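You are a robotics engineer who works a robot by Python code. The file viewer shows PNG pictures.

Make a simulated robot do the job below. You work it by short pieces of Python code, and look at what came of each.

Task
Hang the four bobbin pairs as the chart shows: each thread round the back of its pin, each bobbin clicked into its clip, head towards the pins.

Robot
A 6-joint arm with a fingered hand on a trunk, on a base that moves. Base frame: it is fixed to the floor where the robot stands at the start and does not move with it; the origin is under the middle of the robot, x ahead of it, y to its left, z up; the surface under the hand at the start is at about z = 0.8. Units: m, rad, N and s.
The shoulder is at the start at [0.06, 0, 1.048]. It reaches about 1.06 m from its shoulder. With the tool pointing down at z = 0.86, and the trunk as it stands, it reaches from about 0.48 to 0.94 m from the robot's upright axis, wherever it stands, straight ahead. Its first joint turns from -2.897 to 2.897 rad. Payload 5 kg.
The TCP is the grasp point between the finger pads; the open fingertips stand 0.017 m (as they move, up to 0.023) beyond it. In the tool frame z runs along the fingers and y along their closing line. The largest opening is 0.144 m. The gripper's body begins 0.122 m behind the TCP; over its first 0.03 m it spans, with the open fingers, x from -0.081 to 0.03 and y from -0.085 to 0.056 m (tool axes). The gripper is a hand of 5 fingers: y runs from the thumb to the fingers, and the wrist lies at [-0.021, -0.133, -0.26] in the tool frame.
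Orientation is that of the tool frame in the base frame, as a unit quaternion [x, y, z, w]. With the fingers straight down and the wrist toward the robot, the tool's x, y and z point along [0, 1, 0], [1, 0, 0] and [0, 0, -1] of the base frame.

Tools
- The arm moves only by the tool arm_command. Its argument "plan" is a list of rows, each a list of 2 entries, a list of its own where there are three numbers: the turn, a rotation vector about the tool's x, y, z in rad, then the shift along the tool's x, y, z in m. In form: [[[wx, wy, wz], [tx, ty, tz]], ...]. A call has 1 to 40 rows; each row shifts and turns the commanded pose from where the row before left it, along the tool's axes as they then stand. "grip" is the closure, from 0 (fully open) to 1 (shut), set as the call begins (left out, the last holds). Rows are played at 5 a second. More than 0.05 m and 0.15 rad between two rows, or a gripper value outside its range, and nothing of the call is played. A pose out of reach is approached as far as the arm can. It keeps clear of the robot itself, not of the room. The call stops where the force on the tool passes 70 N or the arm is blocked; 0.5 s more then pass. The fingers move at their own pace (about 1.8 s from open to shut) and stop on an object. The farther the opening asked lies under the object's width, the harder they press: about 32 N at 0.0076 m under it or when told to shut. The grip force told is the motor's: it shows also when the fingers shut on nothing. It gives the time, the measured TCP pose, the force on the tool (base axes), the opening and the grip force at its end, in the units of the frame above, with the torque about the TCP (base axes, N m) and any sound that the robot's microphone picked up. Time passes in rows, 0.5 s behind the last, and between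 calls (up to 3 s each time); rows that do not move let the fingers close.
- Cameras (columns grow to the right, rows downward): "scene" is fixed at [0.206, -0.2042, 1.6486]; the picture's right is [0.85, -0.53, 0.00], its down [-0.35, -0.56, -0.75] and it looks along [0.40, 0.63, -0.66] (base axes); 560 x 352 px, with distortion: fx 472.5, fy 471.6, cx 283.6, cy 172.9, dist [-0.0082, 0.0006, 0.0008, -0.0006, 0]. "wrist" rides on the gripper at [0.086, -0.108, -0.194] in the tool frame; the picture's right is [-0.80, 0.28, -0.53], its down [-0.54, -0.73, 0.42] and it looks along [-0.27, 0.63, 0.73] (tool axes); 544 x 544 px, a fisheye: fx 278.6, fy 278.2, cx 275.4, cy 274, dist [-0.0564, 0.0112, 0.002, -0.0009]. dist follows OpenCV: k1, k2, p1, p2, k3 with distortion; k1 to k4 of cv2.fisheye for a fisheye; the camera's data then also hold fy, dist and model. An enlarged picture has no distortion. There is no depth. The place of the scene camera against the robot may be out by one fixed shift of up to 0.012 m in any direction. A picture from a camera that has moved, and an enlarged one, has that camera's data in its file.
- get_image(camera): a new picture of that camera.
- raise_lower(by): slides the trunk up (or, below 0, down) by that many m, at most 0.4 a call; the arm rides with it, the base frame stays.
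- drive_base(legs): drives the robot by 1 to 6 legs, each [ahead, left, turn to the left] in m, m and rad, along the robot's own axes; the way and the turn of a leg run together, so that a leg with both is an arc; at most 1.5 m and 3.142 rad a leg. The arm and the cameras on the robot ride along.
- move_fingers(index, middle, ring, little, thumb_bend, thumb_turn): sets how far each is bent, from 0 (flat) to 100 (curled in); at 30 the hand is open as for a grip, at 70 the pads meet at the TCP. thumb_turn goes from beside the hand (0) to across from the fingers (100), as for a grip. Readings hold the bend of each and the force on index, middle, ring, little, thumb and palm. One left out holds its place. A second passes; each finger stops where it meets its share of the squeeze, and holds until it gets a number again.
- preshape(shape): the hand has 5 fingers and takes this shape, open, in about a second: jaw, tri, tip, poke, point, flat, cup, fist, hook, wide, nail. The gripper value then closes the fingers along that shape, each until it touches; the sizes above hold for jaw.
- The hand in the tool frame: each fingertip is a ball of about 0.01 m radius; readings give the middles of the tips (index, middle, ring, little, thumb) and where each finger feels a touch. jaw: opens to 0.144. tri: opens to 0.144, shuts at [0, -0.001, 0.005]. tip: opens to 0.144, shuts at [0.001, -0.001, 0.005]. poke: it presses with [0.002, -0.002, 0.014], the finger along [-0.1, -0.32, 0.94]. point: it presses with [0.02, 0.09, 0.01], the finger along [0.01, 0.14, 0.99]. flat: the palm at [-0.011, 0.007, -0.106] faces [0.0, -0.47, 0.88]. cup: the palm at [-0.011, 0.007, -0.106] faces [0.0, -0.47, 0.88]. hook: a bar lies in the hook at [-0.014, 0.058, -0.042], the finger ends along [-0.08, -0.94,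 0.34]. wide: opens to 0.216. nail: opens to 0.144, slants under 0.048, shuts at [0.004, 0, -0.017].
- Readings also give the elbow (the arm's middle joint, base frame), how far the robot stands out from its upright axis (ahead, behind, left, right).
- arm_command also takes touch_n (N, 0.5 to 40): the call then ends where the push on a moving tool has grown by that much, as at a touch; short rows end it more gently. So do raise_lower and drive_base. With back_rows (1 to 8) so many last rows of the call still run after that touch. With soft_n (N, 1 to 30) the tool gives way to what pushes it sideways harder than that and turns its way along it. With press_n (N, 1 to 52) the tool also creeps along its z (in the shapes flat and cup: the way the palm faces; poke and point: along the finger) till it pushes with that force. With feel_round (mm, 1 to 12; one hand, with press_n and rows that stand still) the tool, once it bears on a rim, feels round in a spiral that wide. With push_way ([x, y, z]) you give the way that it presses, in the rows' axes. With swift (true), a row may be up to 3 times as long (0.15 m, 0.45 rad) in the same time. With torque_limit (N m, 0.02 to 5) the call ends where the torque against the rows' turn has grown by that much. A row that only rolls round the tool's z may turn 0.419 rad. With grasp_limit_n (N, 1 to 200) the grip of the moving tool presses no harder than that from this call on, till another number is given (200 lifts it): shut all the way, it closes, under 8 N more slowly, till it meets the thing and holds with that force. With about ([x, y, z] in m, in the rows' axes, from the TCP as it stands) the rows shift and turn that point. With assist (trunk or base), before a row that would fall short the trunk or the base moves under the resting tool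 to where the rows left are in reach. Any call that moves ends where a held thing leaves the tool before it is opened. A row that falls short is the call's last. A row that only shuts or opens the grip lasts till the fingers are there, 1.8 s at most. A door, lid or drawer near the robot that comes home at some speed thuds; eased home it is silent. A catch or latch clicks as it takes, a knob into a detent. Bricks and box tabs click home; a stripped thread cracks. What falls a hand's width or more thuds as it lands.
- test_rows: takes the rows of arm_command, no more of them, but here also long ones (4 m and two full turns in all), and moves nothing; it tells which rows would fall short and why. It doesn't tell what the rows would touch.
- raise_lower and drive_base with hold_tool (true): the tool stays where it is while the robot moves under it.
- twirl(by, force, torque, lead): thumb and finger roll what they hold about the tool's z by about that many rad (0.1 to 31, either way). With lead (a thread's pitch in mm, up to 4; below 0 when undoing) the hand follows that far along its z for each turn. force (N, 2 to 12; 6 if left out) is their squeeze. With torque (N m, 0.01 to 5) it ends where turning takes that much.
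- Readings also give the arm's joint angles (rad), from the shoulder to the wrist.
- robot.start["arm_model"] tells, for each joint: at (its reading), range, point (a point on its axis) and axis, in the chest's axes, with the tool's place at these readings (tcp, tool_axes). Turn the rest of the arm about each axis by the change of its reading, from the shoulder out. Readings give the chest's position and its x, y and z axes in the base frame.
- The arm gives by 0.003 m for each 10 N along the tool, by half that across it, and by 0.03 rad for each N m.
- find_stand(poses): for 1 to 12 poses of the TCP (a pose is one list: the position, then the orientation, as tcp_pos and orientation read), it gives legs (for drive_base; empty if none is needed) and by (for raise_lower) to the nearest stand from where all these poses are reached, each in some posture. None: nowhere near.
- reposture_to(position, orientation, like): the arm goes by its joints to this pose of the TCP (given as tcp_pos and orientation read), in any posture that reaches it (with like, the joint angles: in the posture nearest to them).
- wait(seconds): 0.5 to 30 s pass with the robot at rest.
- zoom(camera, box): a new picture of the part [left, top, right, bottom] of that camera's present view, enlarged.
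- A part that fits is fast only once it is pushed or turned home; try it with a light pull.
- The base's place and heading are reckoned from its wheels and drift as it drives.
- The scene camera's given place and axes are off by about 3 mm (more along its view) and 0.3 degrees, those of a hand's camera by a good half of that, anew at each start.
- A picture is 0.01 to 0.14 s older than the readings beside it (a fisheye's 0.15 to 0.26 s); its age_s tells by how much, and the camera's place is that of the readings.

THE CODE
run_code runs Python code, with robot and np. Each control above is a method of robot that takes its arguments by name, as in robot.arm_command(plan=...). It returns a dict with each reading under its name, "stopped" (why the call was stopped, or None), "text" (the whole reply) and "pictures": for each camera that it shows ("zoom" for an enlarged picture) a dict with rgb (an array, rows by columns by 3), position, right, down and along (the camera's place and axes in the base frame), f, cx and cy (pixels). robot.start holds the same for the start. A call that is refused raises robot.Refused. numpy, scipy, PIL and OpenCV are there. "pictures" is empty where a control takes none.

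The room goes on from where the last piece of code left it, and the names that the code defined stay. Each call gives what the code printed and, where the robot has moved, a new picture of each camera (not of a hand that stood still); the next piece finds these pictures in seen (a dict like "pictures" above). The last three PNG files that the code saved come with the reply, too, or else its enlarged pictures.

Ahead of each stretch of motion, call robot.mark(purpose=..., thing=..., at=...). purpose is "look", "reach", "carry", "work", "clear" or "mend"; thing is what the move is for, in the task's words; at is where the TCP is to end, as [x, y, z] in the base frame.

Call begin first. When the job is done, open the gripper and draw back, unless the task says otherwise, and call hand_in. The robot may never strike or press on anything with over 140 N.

Request:
begin()

```text
The code runs in /workdir/runs/start0.
time_s: 0.0
tcp_pos: [0.5112, -0.1186, 1.0779]
orientation: [0.707, 0.707, 0.0, -0.001]
force: [0.1, 0.1, 0.2]
ft_torque: [0.0, 0.0, 0.02]
grip_width: 0.1436
grasp_force: 0.0
shape: jaw
bend: [30.0, 30.0, 30.0, 30.0, 30.0, 97.0]
finger forces: [0.0, 0.0, 0.1, 0.0, 0.1, 0.0]
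fingertips: [[0.0089, 0.0812, 0.0049], [-0.0161, 0.0817, 0.0063], [-0.0389, 0.0838, -0.0009], [-0.0612, 0.0791, -0.0266], [0.0005, -0.083, 0.0028]]
joint angles: [0.415, -0.284, 0.0, 2.096, 0.127, 0.885, -0.838]
elbow: [0.0047, 0.0252, 1.3953]
trunk travel left (down, up): [-0.457, 0.133]
robot x, y, heading: [0.0036, 0.0006, -0.001]
stands out: [0.618, 0.319, 0.319, 0.319]
chest position: [0.0004, -0.0001, 1.0476]
chest axes: [[1.0, 0.0, -0.0003], [0.0, 1.0, -0.0002], [0.0003, 0.0002, 1.0]]
at 0 s; pictures: scene, wrist
```

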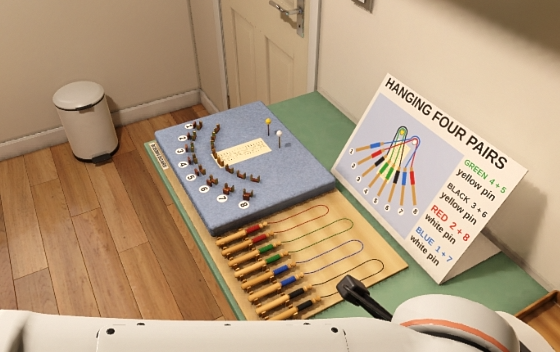

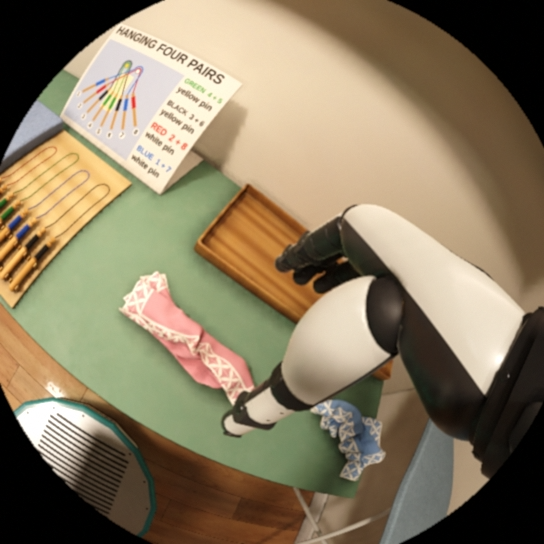

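```python
import numpy as np, cv2
from PIL import Image
print(robot.start.keys())
print(robot.start['arm_model'])
for k,v in robot.start['pictures'].items():
    print(k,{a:b for a,b in v.items() if a!='rgb'})
def save(p,name):
    Image.fromarray(p['rgb']).save(name)
z1=robot.zoom(camera='scene',box=[320,60,540,290]); 
z2=robot.zoom(camera='scene',box=[140,90,340,240])
z3=robot.zoom(camera='scene',box=[200,180,420,330])
for z in (z1,z2,z3):
    print(z['pictures']['zoom']['rgb'].shape, {a:b for a,b in z['pictures']['zoom'].items() if a!='rgb'})
print(z1['text'])
```

```text
dict_keys(['stopped', 'text', 'time_s', 'tcp_pos', 'orientation', 'force', 'ft_torque', 'grip_width', 'grasp_force', 'shape', 'bend', 'finger forces', 'fingertips', 'joint angles', 'elbow', 'trunk travel left (down, up)', 'robot x, y, heading', 'stands out', 'chest position', 'chest axes', 'pictures', 'arm_model'])
{'at': [0.41591, -0.28397, 0.0, 2.09562, 0.12723, 0.88471, -0.83758], 'range': [[-2.86234, 2.86234], [-1.46608, 2.05949], [0.0, 0.0], [0.03491, 2.56563], [-2.86234, 2.86234], [-2.86234, 2.86234], [-3.00197, 3.00197]], 'point': [[0.0597, -0.0001, -0.1714], [0.0596, -0.0002, 0.0003], [0.0324, 0.0118, 0.1021], [0.0032, 0.0246, 0.3508], [0.1284, -0.0307, 0.3575], [0.3762, -0.1401, 0.291], [0.4184, -0.1401, 0.2351]], 'axis': [[0.0003, 0.0002, -1.0], [0.404, 0.9147, 0.0003], [0.0, 0.0, 0.0], [0.404, 0.9147, 0.0003], [0.8884, -0.3923, -0.2382], [0.8153, 0.5789, -0.0122], [0.6019, -0.0006, -0.7986]], 'slides': [False, False, False, False, False, False, False], 'tcp': [0.5096, -0.1189, 0.0309], 'tool_axes': [[0.0008, 1.0, -0.0001], [1.0, -0.0008, 0.0001], [0.0001, -0.0001, -1.0]]}
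scene {'position': array([ 0.206 , -0.2042,  1.6486]), 'right': array([ 0.8464, -0.5325,  0.    ]), 'down': array([-0.3526, -0.5604, -0.7494]), 'along': array([ 0.3991,  0.6343, -0.6621]), 'f': 472.5, 'cx': 283.6, 'cy': 172.9, 'fy': 471.6, 'dist': array([-0.0082,  0.0006,  0.0008, -0.0006,  0.    ]), 'model': 'radial', 'age_s': 0.022}
wrist {'position': array([ 0.4019, -0.0326,  1.2706]), 'right': array([ 0.2832, -0.7967,  0.5339]), 'down': array([-0.7257, -0.542 , -0.4238]), 'along': array([ 0.627 , -0.2674, -0.7316]), 'f': 278.6, 'cx': 275.4, 'cy': 274.0, 'fy': 278.2, 'dist': array([-0.0564,  0.0112,  0.002 , -0.0009]), 'model': 'fisheye', 'age_s': 0.173}
(350, 560, 3) {'position': array([ 0.206 , -0.2042,  1.6486]), 'right': array([ 0.8464, -0.5325,  0.    ]), 'down': array([-0.3526, -0.5604, -0.7494]), 'along': array([ 0.3991,  0.6343, -0.6621]), 'f': 715.3, 'cx': 122.6, 'cy': 172.0, 'age_s': 0.022}
(350, 560, 3) {'position': array([ 0.206 , -0.2042,  1.6486]), 'right': array([ 0.8464, -0.5325,  0.    ]), 'down': array([-0.3526, -0.5604, -0.7494]), 'along': array([ 0.3991,  0.6343, -0.6621]), 'f': 1099.8, 'cx': 381.5, 'cy': 193.4, 'age_s': 0.022}
(350, 560, 3) {'position': array([ 0.206 , -0.2042,  1.6486]), 'right': array([ 0.8464, -0.5325,  0.    ]), 'down': array([-0.3526, -0.5604, -0.7494]), 'along': array([ 0.3991,  0.6343, -0.6621]), 'f': 1098.6, 'cx': 218.2, 'cy': -16.5, 'age_s': 0.022}
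1.51 times; it has an f, cx and cy of its own
at 0 s; pictures: 002_zoom.png, 003_zoom.png, 004_zoom.png
```

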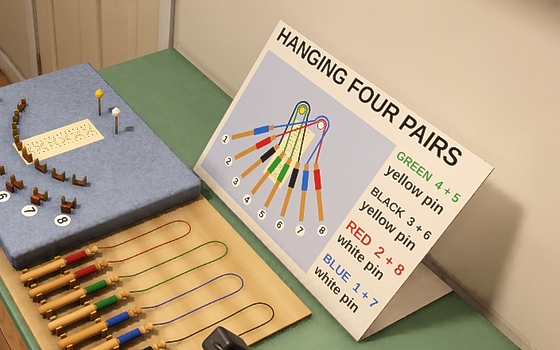

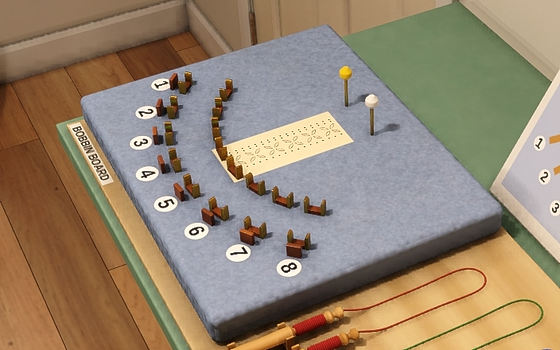

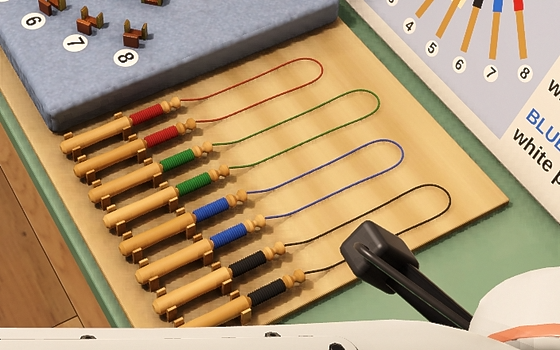

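```python
Z={}
def zoom(cam,box,name=None,scale=2):
    z=robot.zoom(camera=cam,box=box)['pictures']['zoom']
    if name:
        im=Image.fromarray(z['rgb']); im=im.resize((im.width*scale,im.height*scale),Image.BICUBIC); im.save(name+'.png'); Z[name]=z
    return z
zoom('scene',[340,110,440,220],'chart')
zoom('scene',[175,155,270,215],'clipsR')
zoom('scene',[210,215,305,275],'bobA')
```

```text
at 0 s; pictures: chart.png, clipsR.png, bobA.png
```

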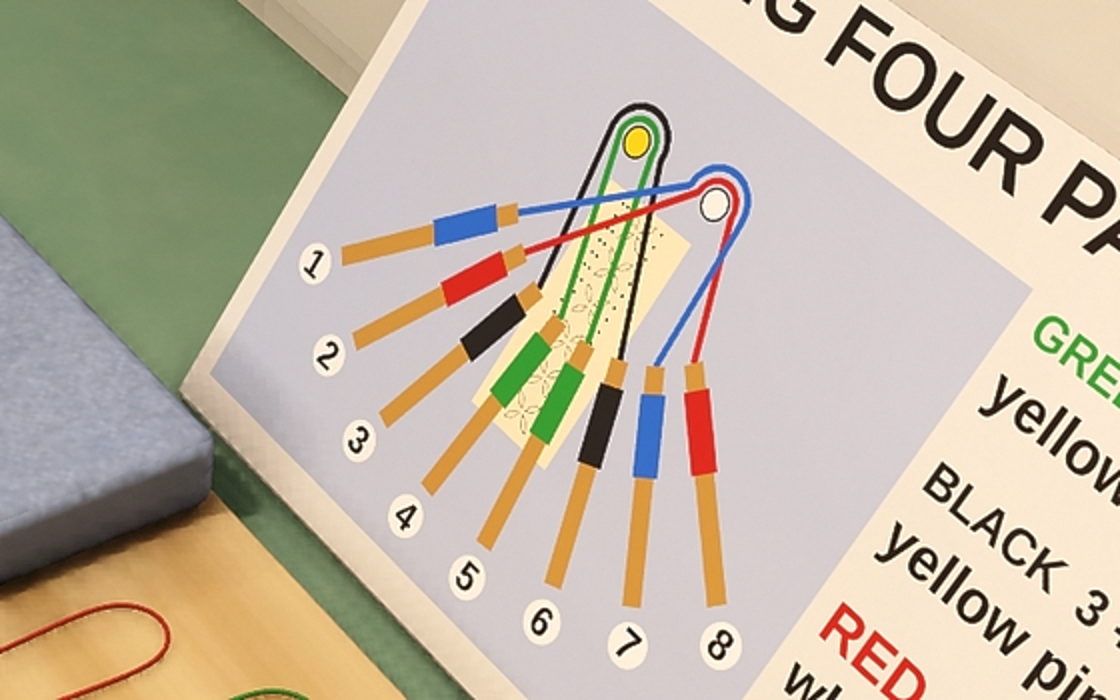

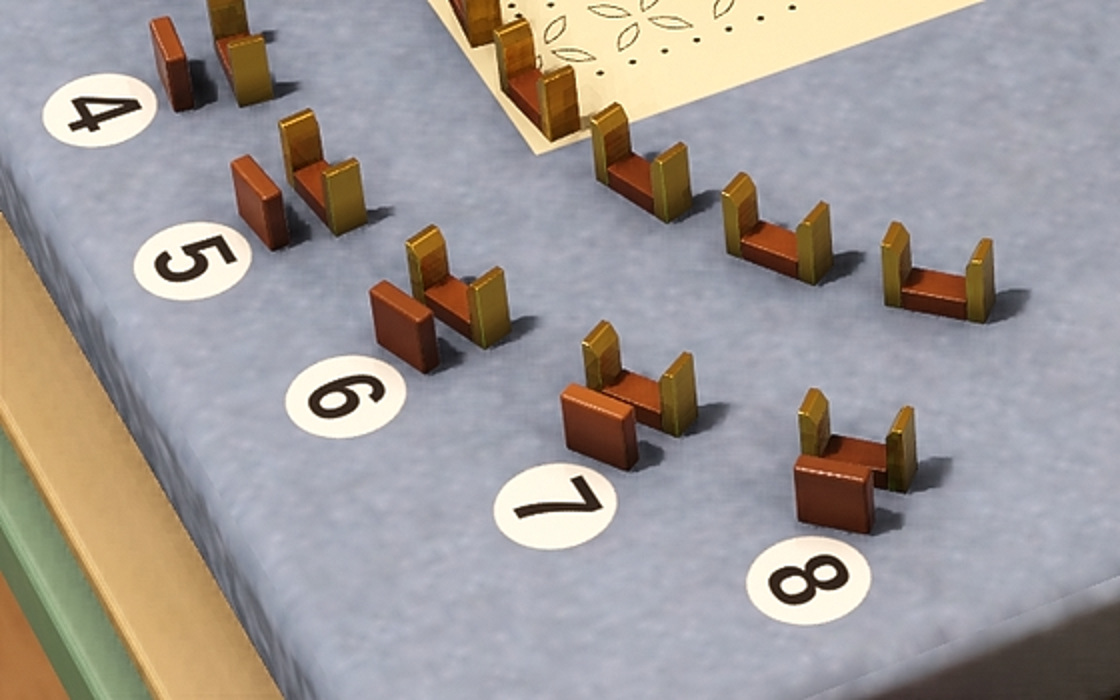

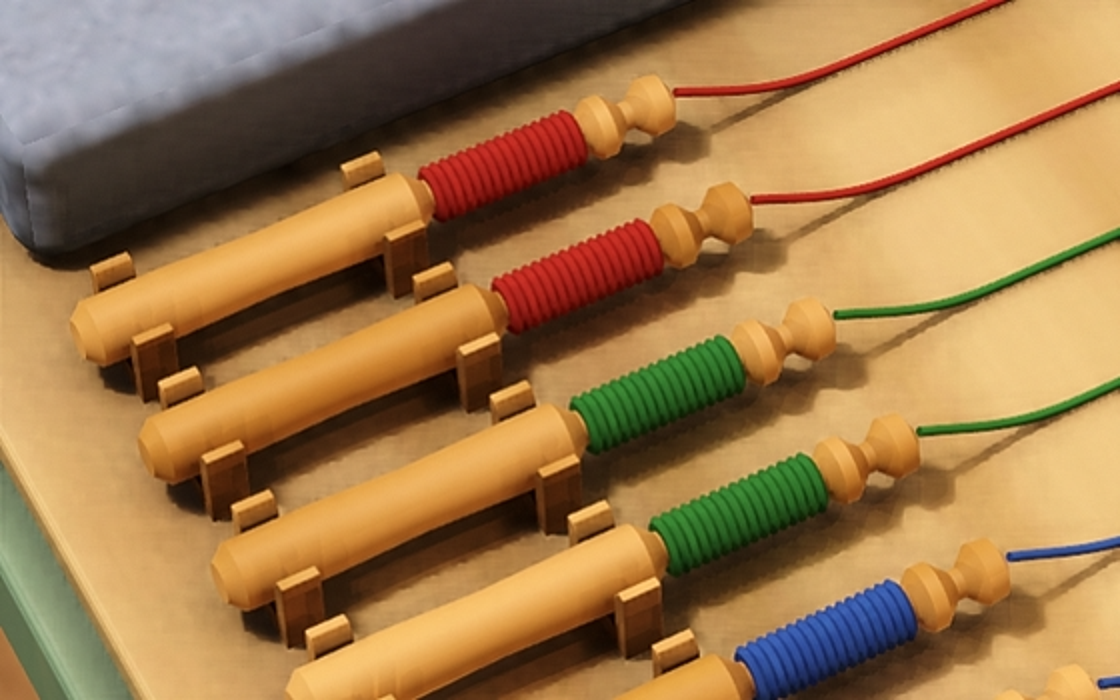

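```python
zoom('scene',[165,112,250,175],'clipsL')
zoom('scene',[230,105,320,165],'pins')
zoom('scene',[230,260,330,325],'bobB')
```

```text
at 0 s; pictures: clipsL.png, pins.png, bobB.png
```

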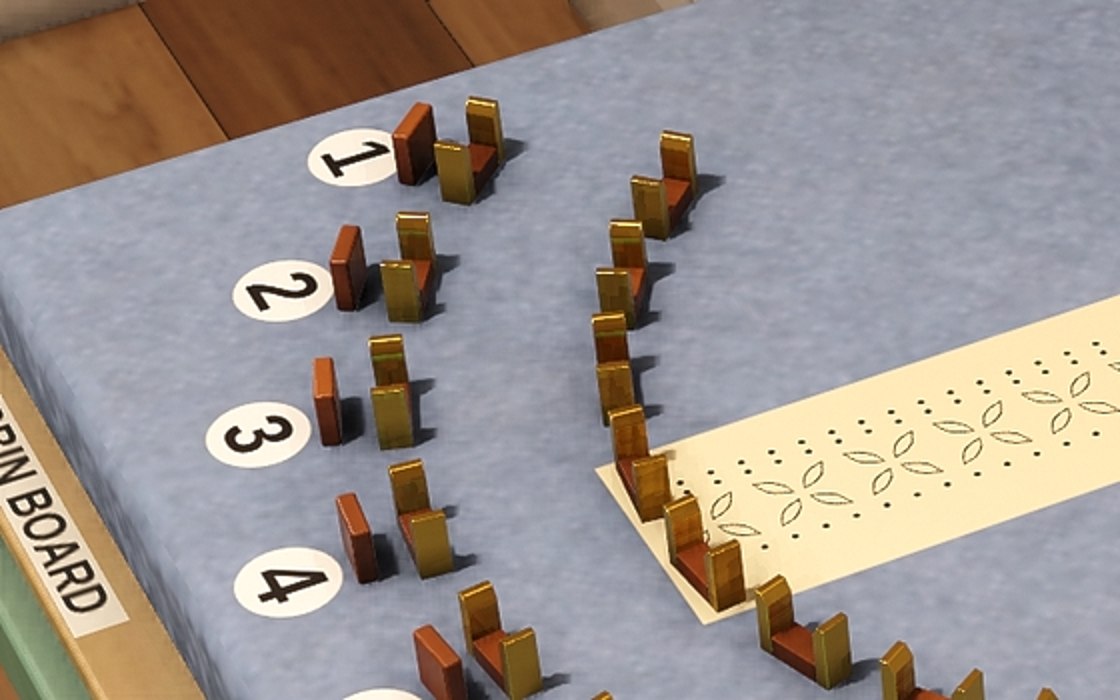

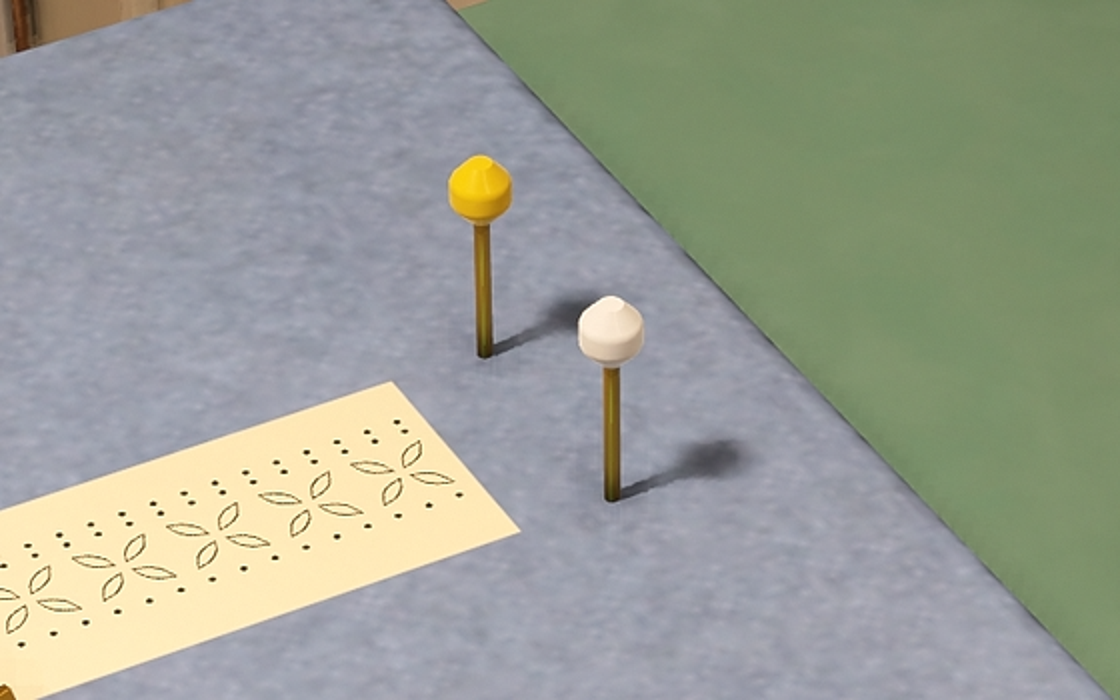

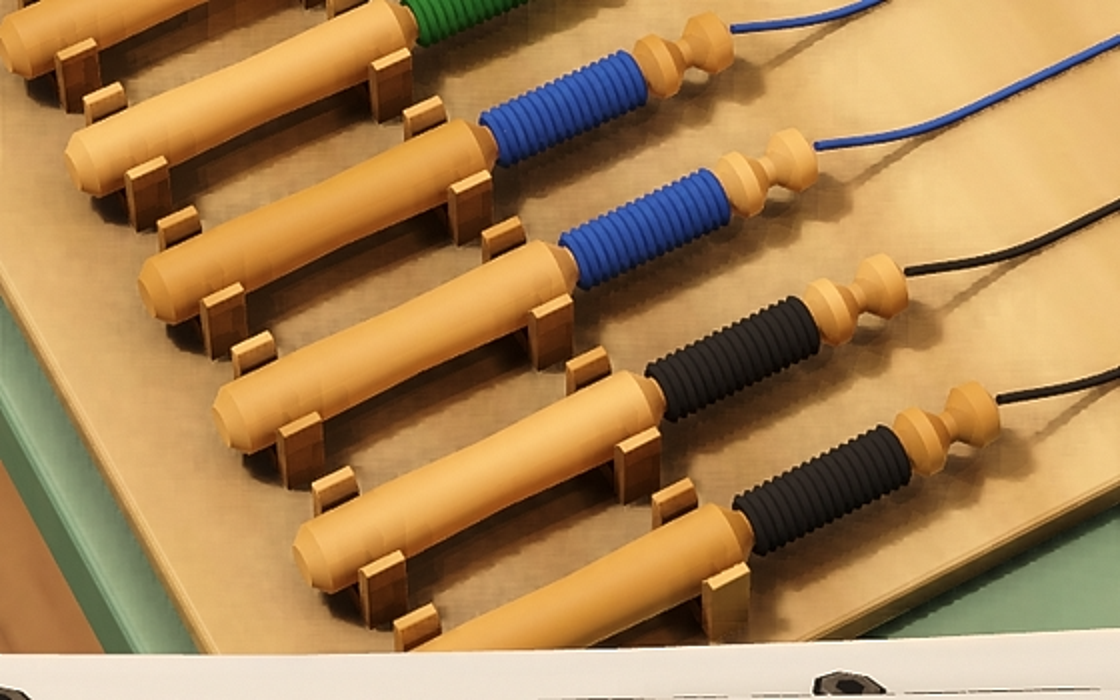

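```python
zoom('wrist',[0,120,140,310],'w_tray')
zoom('wrist',[0,190,70,300],'w_bob')
zoom('scene',[270,190,410,300],'threads')
print(Z['w_tray'].keys(), Z['w_tray']['rgb'].shape, {a:b for a,b in Z['w_tray'].items() if a!='rgb'})
```

```text
dict_keys(['position', 'right', 'down', 'along', 'f', 'cx', 'cy', 'age_s', 'rgb']) (544, 544, 3) {'position': array([ 0.4019, -0.0326,  1.2706]), 'right': array([ 0.2832, -0.7967,  0.5339]), 'down': array([-0.7257, -0.542 , -0.4238]), 'along': array([ 0.627 , -0.2674, -0.7316]), 'f': 229.7, 'cx': 492.3, 'cy': 492.3, 'age_s': 0.173}
at 0 s; pictures: w_tray.png, w_bob.png, threads.png
```

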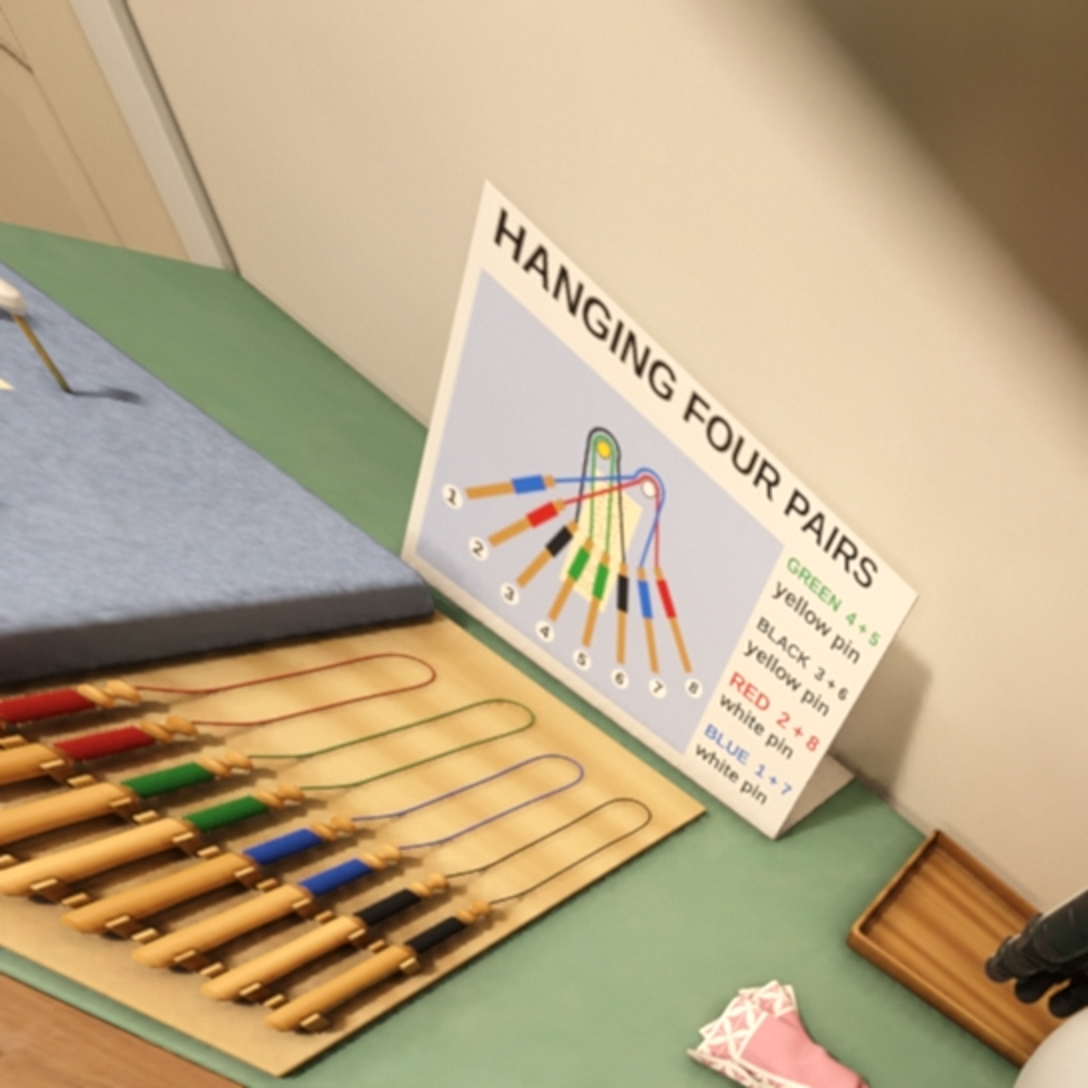

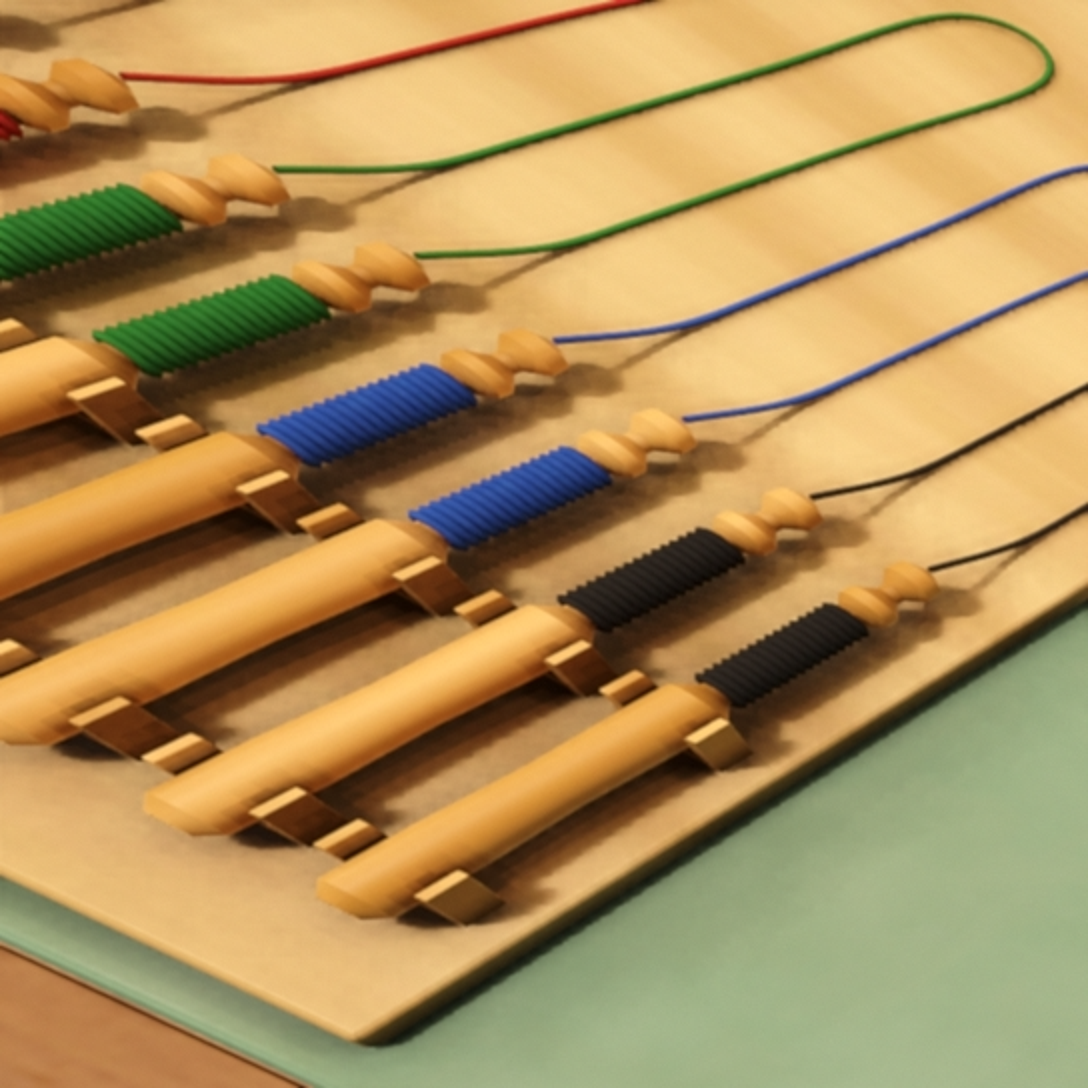

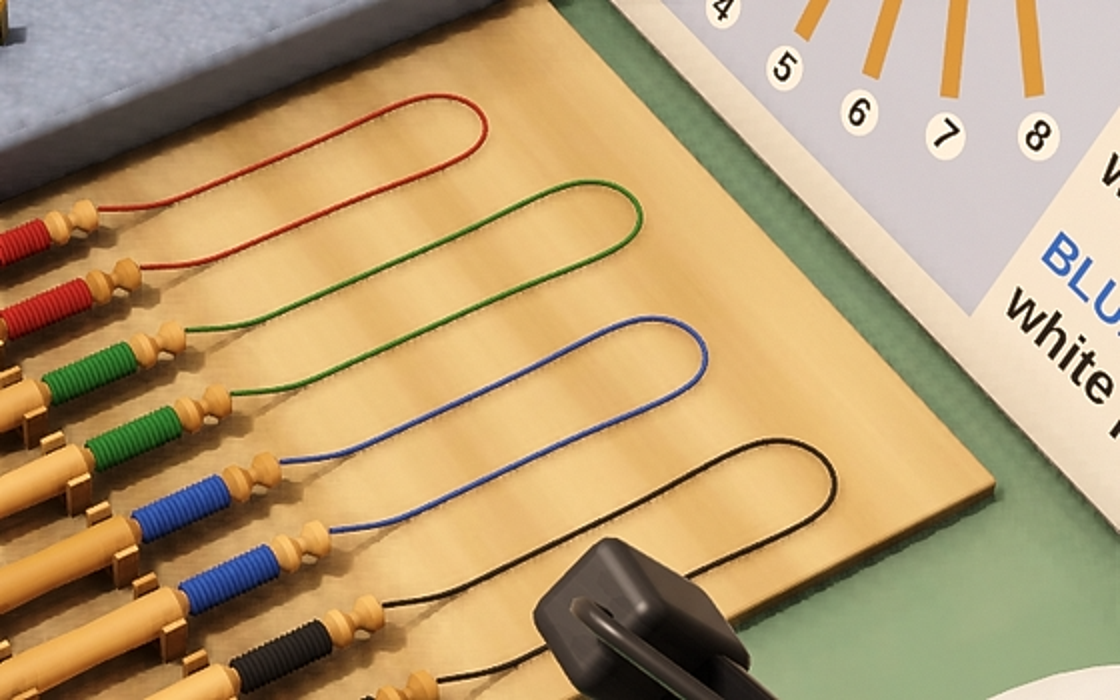

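```python
def ray(z,u,v,scale=2):
    u=(u+0.5)/scale-0.5; v=(v+0.5)/scale-0.5
    d=np.array(z['right'])*(u-z['cx'])/z['f']+np.array(z['down'])*(v-z['cy'])/z['f']+np.array(z['along'])
    return np.array(z['position']),d/np.linalg.norm(d)
def onz(z,u,v,h,scale=2):
    o,d=ray(z,u,v,scale); return o+d*(h-o[2])/d[2]
def tri(*rays):
    A=np.zeros((3,3));b=np.zeros(3)
    for o,d in rays:
        M=np.eye(3)-np.outer(d,d);A+=M;b+=M@o
    p=np.linalg.solve(A,b)
    return p,[float(np.linalg.norm(np.cross(p-o,d))) for o,d in rays]
def proj(z,p,scale=2):
    q=np.asarray(p)-z['position']
    w=q@z['along']
    return np.stack([((q@z['right'])/w*z['f']+z['cx']+0.5)*scale-0.5,((q@z['down'])/w*z['f']+z['cy']+0.5)*scale-0.5],-1)
np.set_printoptions(precision=4,suppress=True,linewidth=150)
T=[('red2 tip',('bobA',752,200),('w_bob',123,76)),
('green1 tip',('bobA',835,315),('w_bob',275,170)),
('green2 tip',('bobA',919,431),('w_bob',416,256)),
('blue1 tip',('bobB',732,29),('w_bob',555,341)),
('blue2 tip',('bobB',816,146),('w_bob',684,419)),
('black1 tip',('bobB',906,272),('w_bob',812,497)),
('black2 tip',('bobB',998,399),('w_bob',930,569)),
('board corner',('threads',995,485),('w_tray',706,811)),
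('white pin base',('pins',612,499),('w_tray',69,391)),
('card corner',('pins',520,531),('w_tray',12,387)),
]
for n,a,b in T:
    print(n,*tri(ray(Z[a[0]],*a[1:]),ray(Z[b[0]],*b[1:])))
```

```text
red2 tip [0.5887 0.4464 0.7932] [0.0007754002252981644, 0.0007754002252982832]
green1 tip [0.5878 0.4132 0.7903] [0.0003644087319945565, 0.00036440873199458104]
green2 tip [0.5872 0.3811 0.7871] [5.9598516241226614e-05, 5.959851624152945e-05]
blue1 tip [0.5869 0.3483 0.7827] [0.0002607833989400594, 0.0002607833989400041]
blue2 tip [0.587  0.3165 0.7778] [0.0005228067793284825, 0.000522806779328401]
black1 tip [0.588  0.2846 0.7701] [0.0010453929536052586, 0.0010453929536052636]
black2 tip [0.5858 0.2486 0.7706] [0.0017286498291626546, 0.0017286498291625733]
board corner [0.7714 0.1839 0.8188] [0.003221497526096738, 0.0032214975260966565]
white pin base [0.7453 0.6686 0.8371] [0.0034769948190115562, 0.0034769948190115025]
card corner [0.7209 0.6715 0.8357] [0.002938683746420015, 0.002938683746420002]
at 0 s; pictures: none, as the robot has not moved
```

```python
for h in (0.81,0.82):
  print('h',h)
  for n,a,b in T[:7]:
    print(n,onz(Z[a[0]],*a[1:],h),onz(Z[b[0]],*b[1:],h))
print('red1 tip',onz(Z['bobA'],675,92,0.82),'tail',onz(Z['bobA'],78,335,0.82))
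print('red2 tail',onz(Z['bobA'],146,453,0.82), 'green1 tail',onz(Z['bobA'],220,581,0.82))
print('red1 shoulder',onz(Z['bobA'],425,199,0.82))
for n,u,v in [('red',485,120),('green',640,210),('blue',706,350),('black',833,476)]:
    print(n,onz(Z['threads'],u,v,0.807))
print('pins',onz(Z['pins'],485,355,0.835),onz(Z['pins'],612,499,0.835))
for n,k,u,v in [(1,'clipsL',352,157),(2,'clipsL',282,290),(3,'clipsL',257,434),(4,'clipsL',288,582),(4,'clipsR',100,110),(5,'clipsR',192,261),(6,'clipsR',346,396),(7,'clipsR',555,506),(8,'clipsR',809,580)]:
    print(n,onz(Z[k],u,v,0.835))
for n,k,u,v in [(1,'clipsL',664,205),(8,'clipsR',936,300)]:
    print('front',n,onz(Z[k],u,v,0.837))
s=robot.start['pictures']['scene']
for n,u,v in [('pillow FL',154.5,132),('pillow BL',259,101),('pillow BR',336,180),('pillow FR',211,229)]:
    print(n,onz(s,u,v,0.835,1))
for n,u,v in [('chart BL',330,170),('chart BR',438,284),('chart foot',501,251)]:
    print(n,onz(s,u,v,0.80,1))
print('table FL',onz(s,144,143,0.8,1),'table BL',onz(s,315,90,0.8,1), 'front edge',onz(s,240,318,0.8,1))
```

```text
h 0.81
red2 tip [0.5803 0.4332 0.81  ] [0.5829 0.4301 0.81  ]
green1 tip [0.5786 0.3988 0.81  ] [0.5805 0.3952 0.81  ]
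green2 tip [0.577  0.3655 0.81  ] [0.5784 0.3616 0.81  ]
blue1 tip [0.5751 0.3311 0.81  ] [0.5763 0.3268 0.81  ]
blue2 tip [0.5734 0.2977 0.81  ] [0.5744 0.2933 0.81  ]
black1 tip [0.5715 0.2633 0.81  ] [0.5723 0.2584 0.81  ]
black2 tip [0.5699 0.2299 0.81  ] [0.5703 0.2248 0.81  ]
h 0.82
red2 tip [0.5759 0.4256 0.82  ] [0.5789 0.42   0.82  ]
green1 tip [0.5742 0.3917 0.82  ] [0.5766 0.3859 0.82  ]
green2 tip [0.5725 0.3587 0.82  ] [0.5746 0.353  0.82  ]
blue1 tip [0.5707 0.3247 0.82  ] [0.5725 0.319  0.82  ]
blue2 tip [0.569  0.2917 0.82  ] [0.5707 0.2863 0.82  ]
black1 tip [0.5671 0.2577 0.82  ] [0.5686 0.2521 0.82  ]
black2 tip [0.5655 0.2248 0.82  ] [0.5667 0.2192 0.82  ]
red1 tip [0.5777 0.4587 0.82  ] tail [0.447  0.4657 0.82  ]
red2 tail [0.4451 0.4326 0.82  ] green1 tail [0.4432 0.3982 0.82  ]
red1 shoulder [0.5209 0.4605 0.82  ]
red [0.735  0.4293 0.807 ]
green [0.7566 0.3597 0.807 ]
blue [0.7342 0.2933 0.807 ]
black [0.7355 0.2259 0.807 ]
pins [0.7463 0.7353 0.835 ] [0.7428 0.6704 0.835 ]
1 [0.5715 0.899  0.835 ]
2 [0.5329 0.8549 0.835 ]
3 [0.5043 0.8033 0.835 ]
4 [0.4883 0.7466 0.835 ]
4 [0.4884 0.7466 0.835 ]
5 [0.4852 0.6878 0.835 ]
6 [0.4955 0.63   0.835 ]
7 [0.5185 0.5757 0.835 ]
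8 [0.5533 0.528  0.835 ]
front 1 [0.6309 0.8332 0.837 ]
front 8 [0.6172 0.5871 0.837 ]
pillow FL [0.4762 0.9242 0.835 ]
pillow BL [0.8127 0.9052 0.835 ]
pillow BR [0.7952 0.4807 0.835 ]
pillow FR [0.4521 0.4995 0.835 ]
chart BL [0.8312 0.5514 0.8   ]
chart BR [0.8061 0.1284 0.8   ]
chart foot [0.9944 0.1161 0.8   ]
table FL [0.4426 0.9376 0.8   ] table BL [1.0332 0.9109 0.8   ] front edge [0.4083 0.2821 0.8   ]
at 0 s; pictures: none, as the robot has not moved
```

```python
from scipy.spatial.transform import Rotation as Rot
from scipy.optimize import least_squares
AM=robot.start['arm_model']
JI=[0,1,3,4,5,6]
at=np.array(AM['at']);PT=np.array(AM['point']);AX=np.array(AM['axis']);RG=np.array(AM['range'])
R0=np.array(AM['tool_axes']).T; P0=np.array(AM['tcp'])
def fk(q6,pts=False):
    R=np.eye(3);t=np.zeros(3);ps=[];axs=[]
    for j,q in zip(JI,q6):
        a=AX[j]/np.linalg.norm(AX[j]); ps.append(R@PT[j]+t); axs.append(R@a)
        Rj=Rot.from_rotvec(a*(q-at[j])).as_matrix()
        t=t+R@(PT[j]-Rj@PT[j]); R=R@Rj
    if pts: return R@P0+t,R@R0,np.array(ps),np.array(axs)
    return R@P0+t,R@R0
def jac(q):
    p,R,ps,axs=fk(q,True)
    return np.vstack([np.cross(axs,p-ps).T,0.3*axs.T])
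def ik(p,R,q0):
    q=np.array(q0,float)
    for i in range(60):
        pp,RR=fk(q); e=np.r_[p-pp,0.3*Rot.from_matrix(R@RR.T).as_rotvec()]
        if np.linalg.norm(e)<1e-5:break
        J=jac(q); dq=J.T@np.linalg.solve(J@J.T+1e-5*np.eye(6),e)
        q=np.clip(q+dq*min(1,0.3/np.abs(dq).max()),RG[JI,0],RG[JI,1])
    return q,np.linalg.norm(e)
def Rdown(psi,opt):
    d=np.array([np.cos(psi),np.sin(psi),0]); x=d if opt==2 else -d
    z=np.array([0,0,-1.]); return np.stack([x,np.cross(z,x),z],1)
C=np.array([0.745,0.703]); D=np.radians
poses=[('green',[0.485,0.39,0.82],D(-3)),('black',[0.48,0.23,0.82],D(-3)),('up',[0.5,0.5,1.1],D(-3)),('lay',[0.69,0.70,1.17],D(-3))]
for k in (8,5,1):
    ps=D(-3+(k-4.5)*13); poses.append(('c%d'%k,[*(C-0.2*np.array([np.cos(ps),np.sin(ps)])),0.85],ps))
def follow(q,pa,Ra,pb,Rb,n=12):
    rv=Rot.from_matrix(Rb@Ra.T).as_rotvec(); worst=0;sm=9
    for s in np.linspace(0,1,n+1)[1:]:
        q,e=ik(pa+(pb-pa)*s,Rot.from_rotvec(rv*s).as_matrix()@Ra,q); worst=max(worst,e); sm=min(sm,np.linalg.svd(jac(q))[1][-1])
    return q,worst,sm
for opt,by,bz in [(1,0.3,0),(2,0.6,0),(2,0.7,0),(2,0.8,0),(2,0.7,0.12),(2,0.8,0.12)]:
    print('opt',opt,'y',by,'dz',bz)
    ch=np.array([0,by,1.0476+bz]); q=at[JI]; pa,Ra=fk(q)
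    for n,p,ps in poses:
        pb=np.array(p)-ch;Rb=Rdown(ps,opt)
        q,w,sm=follow(q,pa,Ra,pb,Rb); pa,Ra=pb,Rb
        print('  ',n,np.round(q,2),'err %.4f smin %.3f'%(w,sm))
s=robot.start['pictures']['scene']
print('bin',onz(s,92,160,0,1),'floor left',onz(s,0,310,0,1),onz(s,0,160,0,1), onz(s,200,310,0,1))
```

```text
opt 1 y 0.3 dz 0
   green [ 0.1   0.32  2.12  0.55  1.09 -2.52] err 0.0000 smin 0.086
   black [ 0.44  0.41  2.    0.3   1.32 -2.74] err 0.0000 smin 0.124
   up [-0.14  0.03  1.74  0.21  1.55 -1.99] err 0.0000 smin 0.123
   lay [-0.39  1.05  0.03 -0.13  2.1  -1.64] err 0.0261 smin 0.019
   c8 [-0.95  2.06  0.03 -2.6   2.86 -3.  ] err 0.6864 smin 0.008
   c5 [-0.56  1.69  0.03 -1.94  2.86 -3.  ] err 0.6823 smin 0.009
   c1 [-0.51  1.94  0.03 -1.48  2.86 -2.58] err 0.7229 smin 0.008
opt 2 y 0.6 dz 0
   green [ 0.18  0.27  2.2  -1.2   0.97  1.9 ] err 0.0000 smin 0.058
   black [ 0.53  0.38  2.03 -1.23  0.79  1.71] err 0.0000 smin 0.084
   up [-0.08 -0.06  1.83 -1.2   1.8   1.23] err 0.0000 smin 0.091
   lay [-0.36  0.8   0.45 -2.02  2.86  0.37] err 0.0170 smin 0.011
   c8 [-0.12  0.25  2.14 -1.21  0.71  1.59] err 0.0000 smin 0.044
   c5 [-0.45  0.41  1.89 -1.04  1.42  1.91] err 0.0000 smin 0.084
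   c1 [-0.51  1.06  0.8  -1.1   2.48  1.96] err 0.0000 smin 0.038
opt 2 y 0.7 dz 0
   green [ 0.4   0.34  2.11 -1.23  0.85  1.79] err 0.0000 smin 0.055
   black [ 0.69  0.51  1.84 -1.17  0.72  1.52] err 0.0000 smin 0.076
   up [ 0.15 -0.05  1.82 -1.14  1.61  1.13] err 0.0000 smin 0.082
   lay [-0.22  0.61  0.77 -1.57  2.4   0.76] err 0.0000 smin 0.041
   c8 [ 0.11  0.25  2.14 -1.2   0.54  1.48] err 0.0000 smin 0.059
   c5 [-0.26  0.33  2.01 -1.09  1.27  1.87] err 0.0000 smin 0.066
   c1 [-0.38  0.88  1.11 -0.98  2.2   2.05] err 0.0000 smin 0.065
opt 2 y 0.8 dz 0
   green [ 0.59  0.44  1.95 -1.21  0.76  1.63] err 0.0000 smin 0.052
   black [ 0.82  0.66  1.57 -1.04  0.7   1.27] err 0.0000 smin 0.074
   up [ 0.37  0.02  1.74 -1.07  1.45  1.01] err 0.0000 smin 0.078
   lay [-0.06  0.55  0.87 -1.42  2.19  0.8 ] err 0.0000 smin 0.053
   c8 [ 0.33  0.3   2.07 -1.1   0.4   1.28] err 0.0000 smin 0.044
   c5 [-0.05  0.3   2.07 -1.13  1.13  1.81] err 0.0000 smin 0.051
   c1 [-0.24  0.79  1.28 -0.97  2.04  2.03] err 0.0000 smin 0.078
opt 2 y 0.7 dz 0.12
   green [ 0.4   0.62  2.08 -1.49  0.73  2.2 ] err 0.0000 smin 0.041
   black [ 0.69  0.75  1.81 -1.45  0.61  1.91] err 0.0000 smin 0.062
   up [ 0.15  0.03  2.03 -1.1   1.33  1.44] err 0.0000 smin 0.065
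   lay [-0.21  0.55  1.16 -1.27  1.98  1.22] err 0.0000 smin 0.074
   c8 [ 0.11  0.52  2.14 -1.77  0.47  2.14] err 0.0000 smin 0.047
   c5 [-0.26  0.58  2.02 -1.14  1.05  2.16] err 0.0000 smin 0.052
   c1 [-0.38  1.06  1.11 -0.83  1.94  2.23] err 0.0000 smin 0.070
opt 2 y 0.8 dz 0.12
   green [ 0.59  0.69  1.93 -1.49  0.65  2.04] err 0.0000 smin 0.035
   black [ 0.82  0.88  1.55 -1.27  0.58  1.61] err 0.0000 smin 0.058
   up [ 0.37  0.1   1.95 -1.07  1.18  1.32] err 0.0000 smin 0.061
   lay [-0.06  0.51  1.23 -1.21  1.82  1.18] err 0.0000 smin 0.081
   c8 [ 0.33  0.56  2.07 -1.88  0.35  2.12] err 0.0000 smin 0.035
   c5 [-0.05  0.56  2.07 -1.24  0.93  2.13] err 0.0000 smin 0.040
   c1 [-0.24  0.97  1.28 -0.84  1.79  2.21] err 0.0000 smin 0.082
bin [0.3743 2.0197 0.    ] floor left [-0.1899  1.279   0.    ] [-0.0491  2.286   0.    ] [0.4816 0.8565 0.    ]
at 0 s; pictures: none, as the robot has not moved
```

```python
robot.mark(purpose='reach',thing='green bobbin',at=[0.511,0.60,1.078])
r=robot.drive_base(legs=[[0,0.72,0]])
print(r['text'])
```

```text
time_s: 3.8
tcp_pos: [0.5129, 0.6054, 1.0771]
orientation: [0.704, 0.71, -0.003, 0.001]
force: [0.9, 0.4, -0.2]
ft_torque: [-0.08, 0.01, -0.04]
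grip_width: 0.1436
grasp_force: 0.0
shape: jaw
bend: [30.0, 30.0, 30.0, 30.0, 30.0, 97.0]
finger forces: [0.0, 0.0, 0.0, 0.1, 0.1, 0.0]
fingertips: [[0.0089, 0.0812, 0.0049], [-0.0161, 0.0817, 0.0063], [-0.0389, 0.0838, -0.0009], [-0.0612, 0.0791, -0.0266], [0.0005, -0.083, 0.0028]]
joint angles: [0.415, -0.284, 0.0, 2.096, 0.124, 0.883, -0.834]
elbow: [0.0059, 0.7427, 1.3982]
trunk travel left (down, up): [-0.457, 0.133]
robot x, y, heading: [0.0033, 0.7201, 0.004]
stands out: [0.618, 0.319, 0.319, 0.319]
chest position: [0.0024, 0.7201, 1.0487]
chest axes: [[1.0, 0.0079, -0.0003], [-0.0079, 1.0, -0.0011], [0.0003, 0.0011, 1.0]]
at 4 s; pictures: scene, wrist
```

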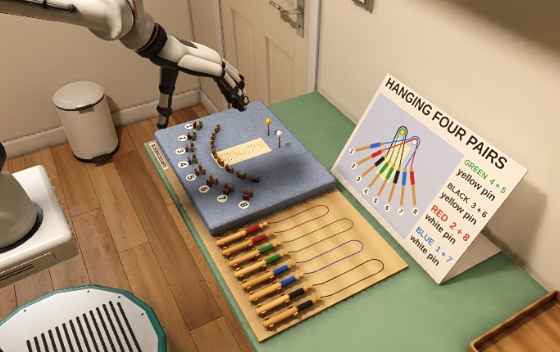

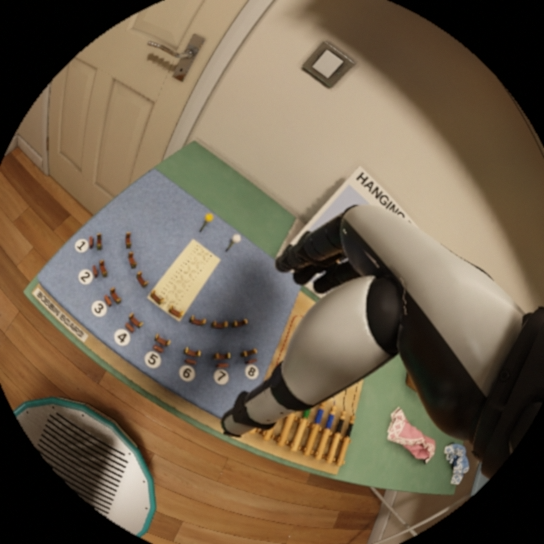

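```python
zoom('wrist',[170,200,260,290],'w1_pins')
zoom('wrist',[135,295,265,390],'w1_clR')
zoom('wrist',[70,222,180,345],'w1_clL')
S1=dict(seen)
for k in ('w1_pins','w1_clR','w1_clL'): print({a:b for a,b in Z[k].items() if a!='rgb'})
```

```text
{'position': array([0.4028, 0.691 , 1.2714]), 'right': array([ 0.2904, -0.792 ,  0.537 ]), 'down': array([-0.7229, -0.5492, -0.4191]), 'along': array([ 0.6269, -0.2664, -0.7321]), 'f': 1520.7, 'cx': 628.3, 'cy': 446.7, 'age_s': 0.167}
{'position': array([0.4028, 0.691 , 1.2714]), 'right': array([ 0.2904, -0.792 ,  0.537 ]), 'down': array([-0.7229, -0.5492, -0.4191]), 'along': array([ 0.6269, -0.2664, -0.7321]), 'f': 950.7, 'cx': 579.5, 'cy': -3.9, 'age_s': 0.167}
{'position': array([0.4028, 0.691 , 1.2714]), 'right': array([ 0.2904, -0.792 ,  0.537 ]), 'down': array([-0.7229, -0.5492, -0.4191]), 'along': array([ 0.6269, -0.2664, -0.7321]), 'f': 870.6, 'cx': 856.5, 'cy': 230.2, 'age_s': 0.167}
at 4 s; pictures: w1_pins.png, w1_clR.png, w1_clL.png
```

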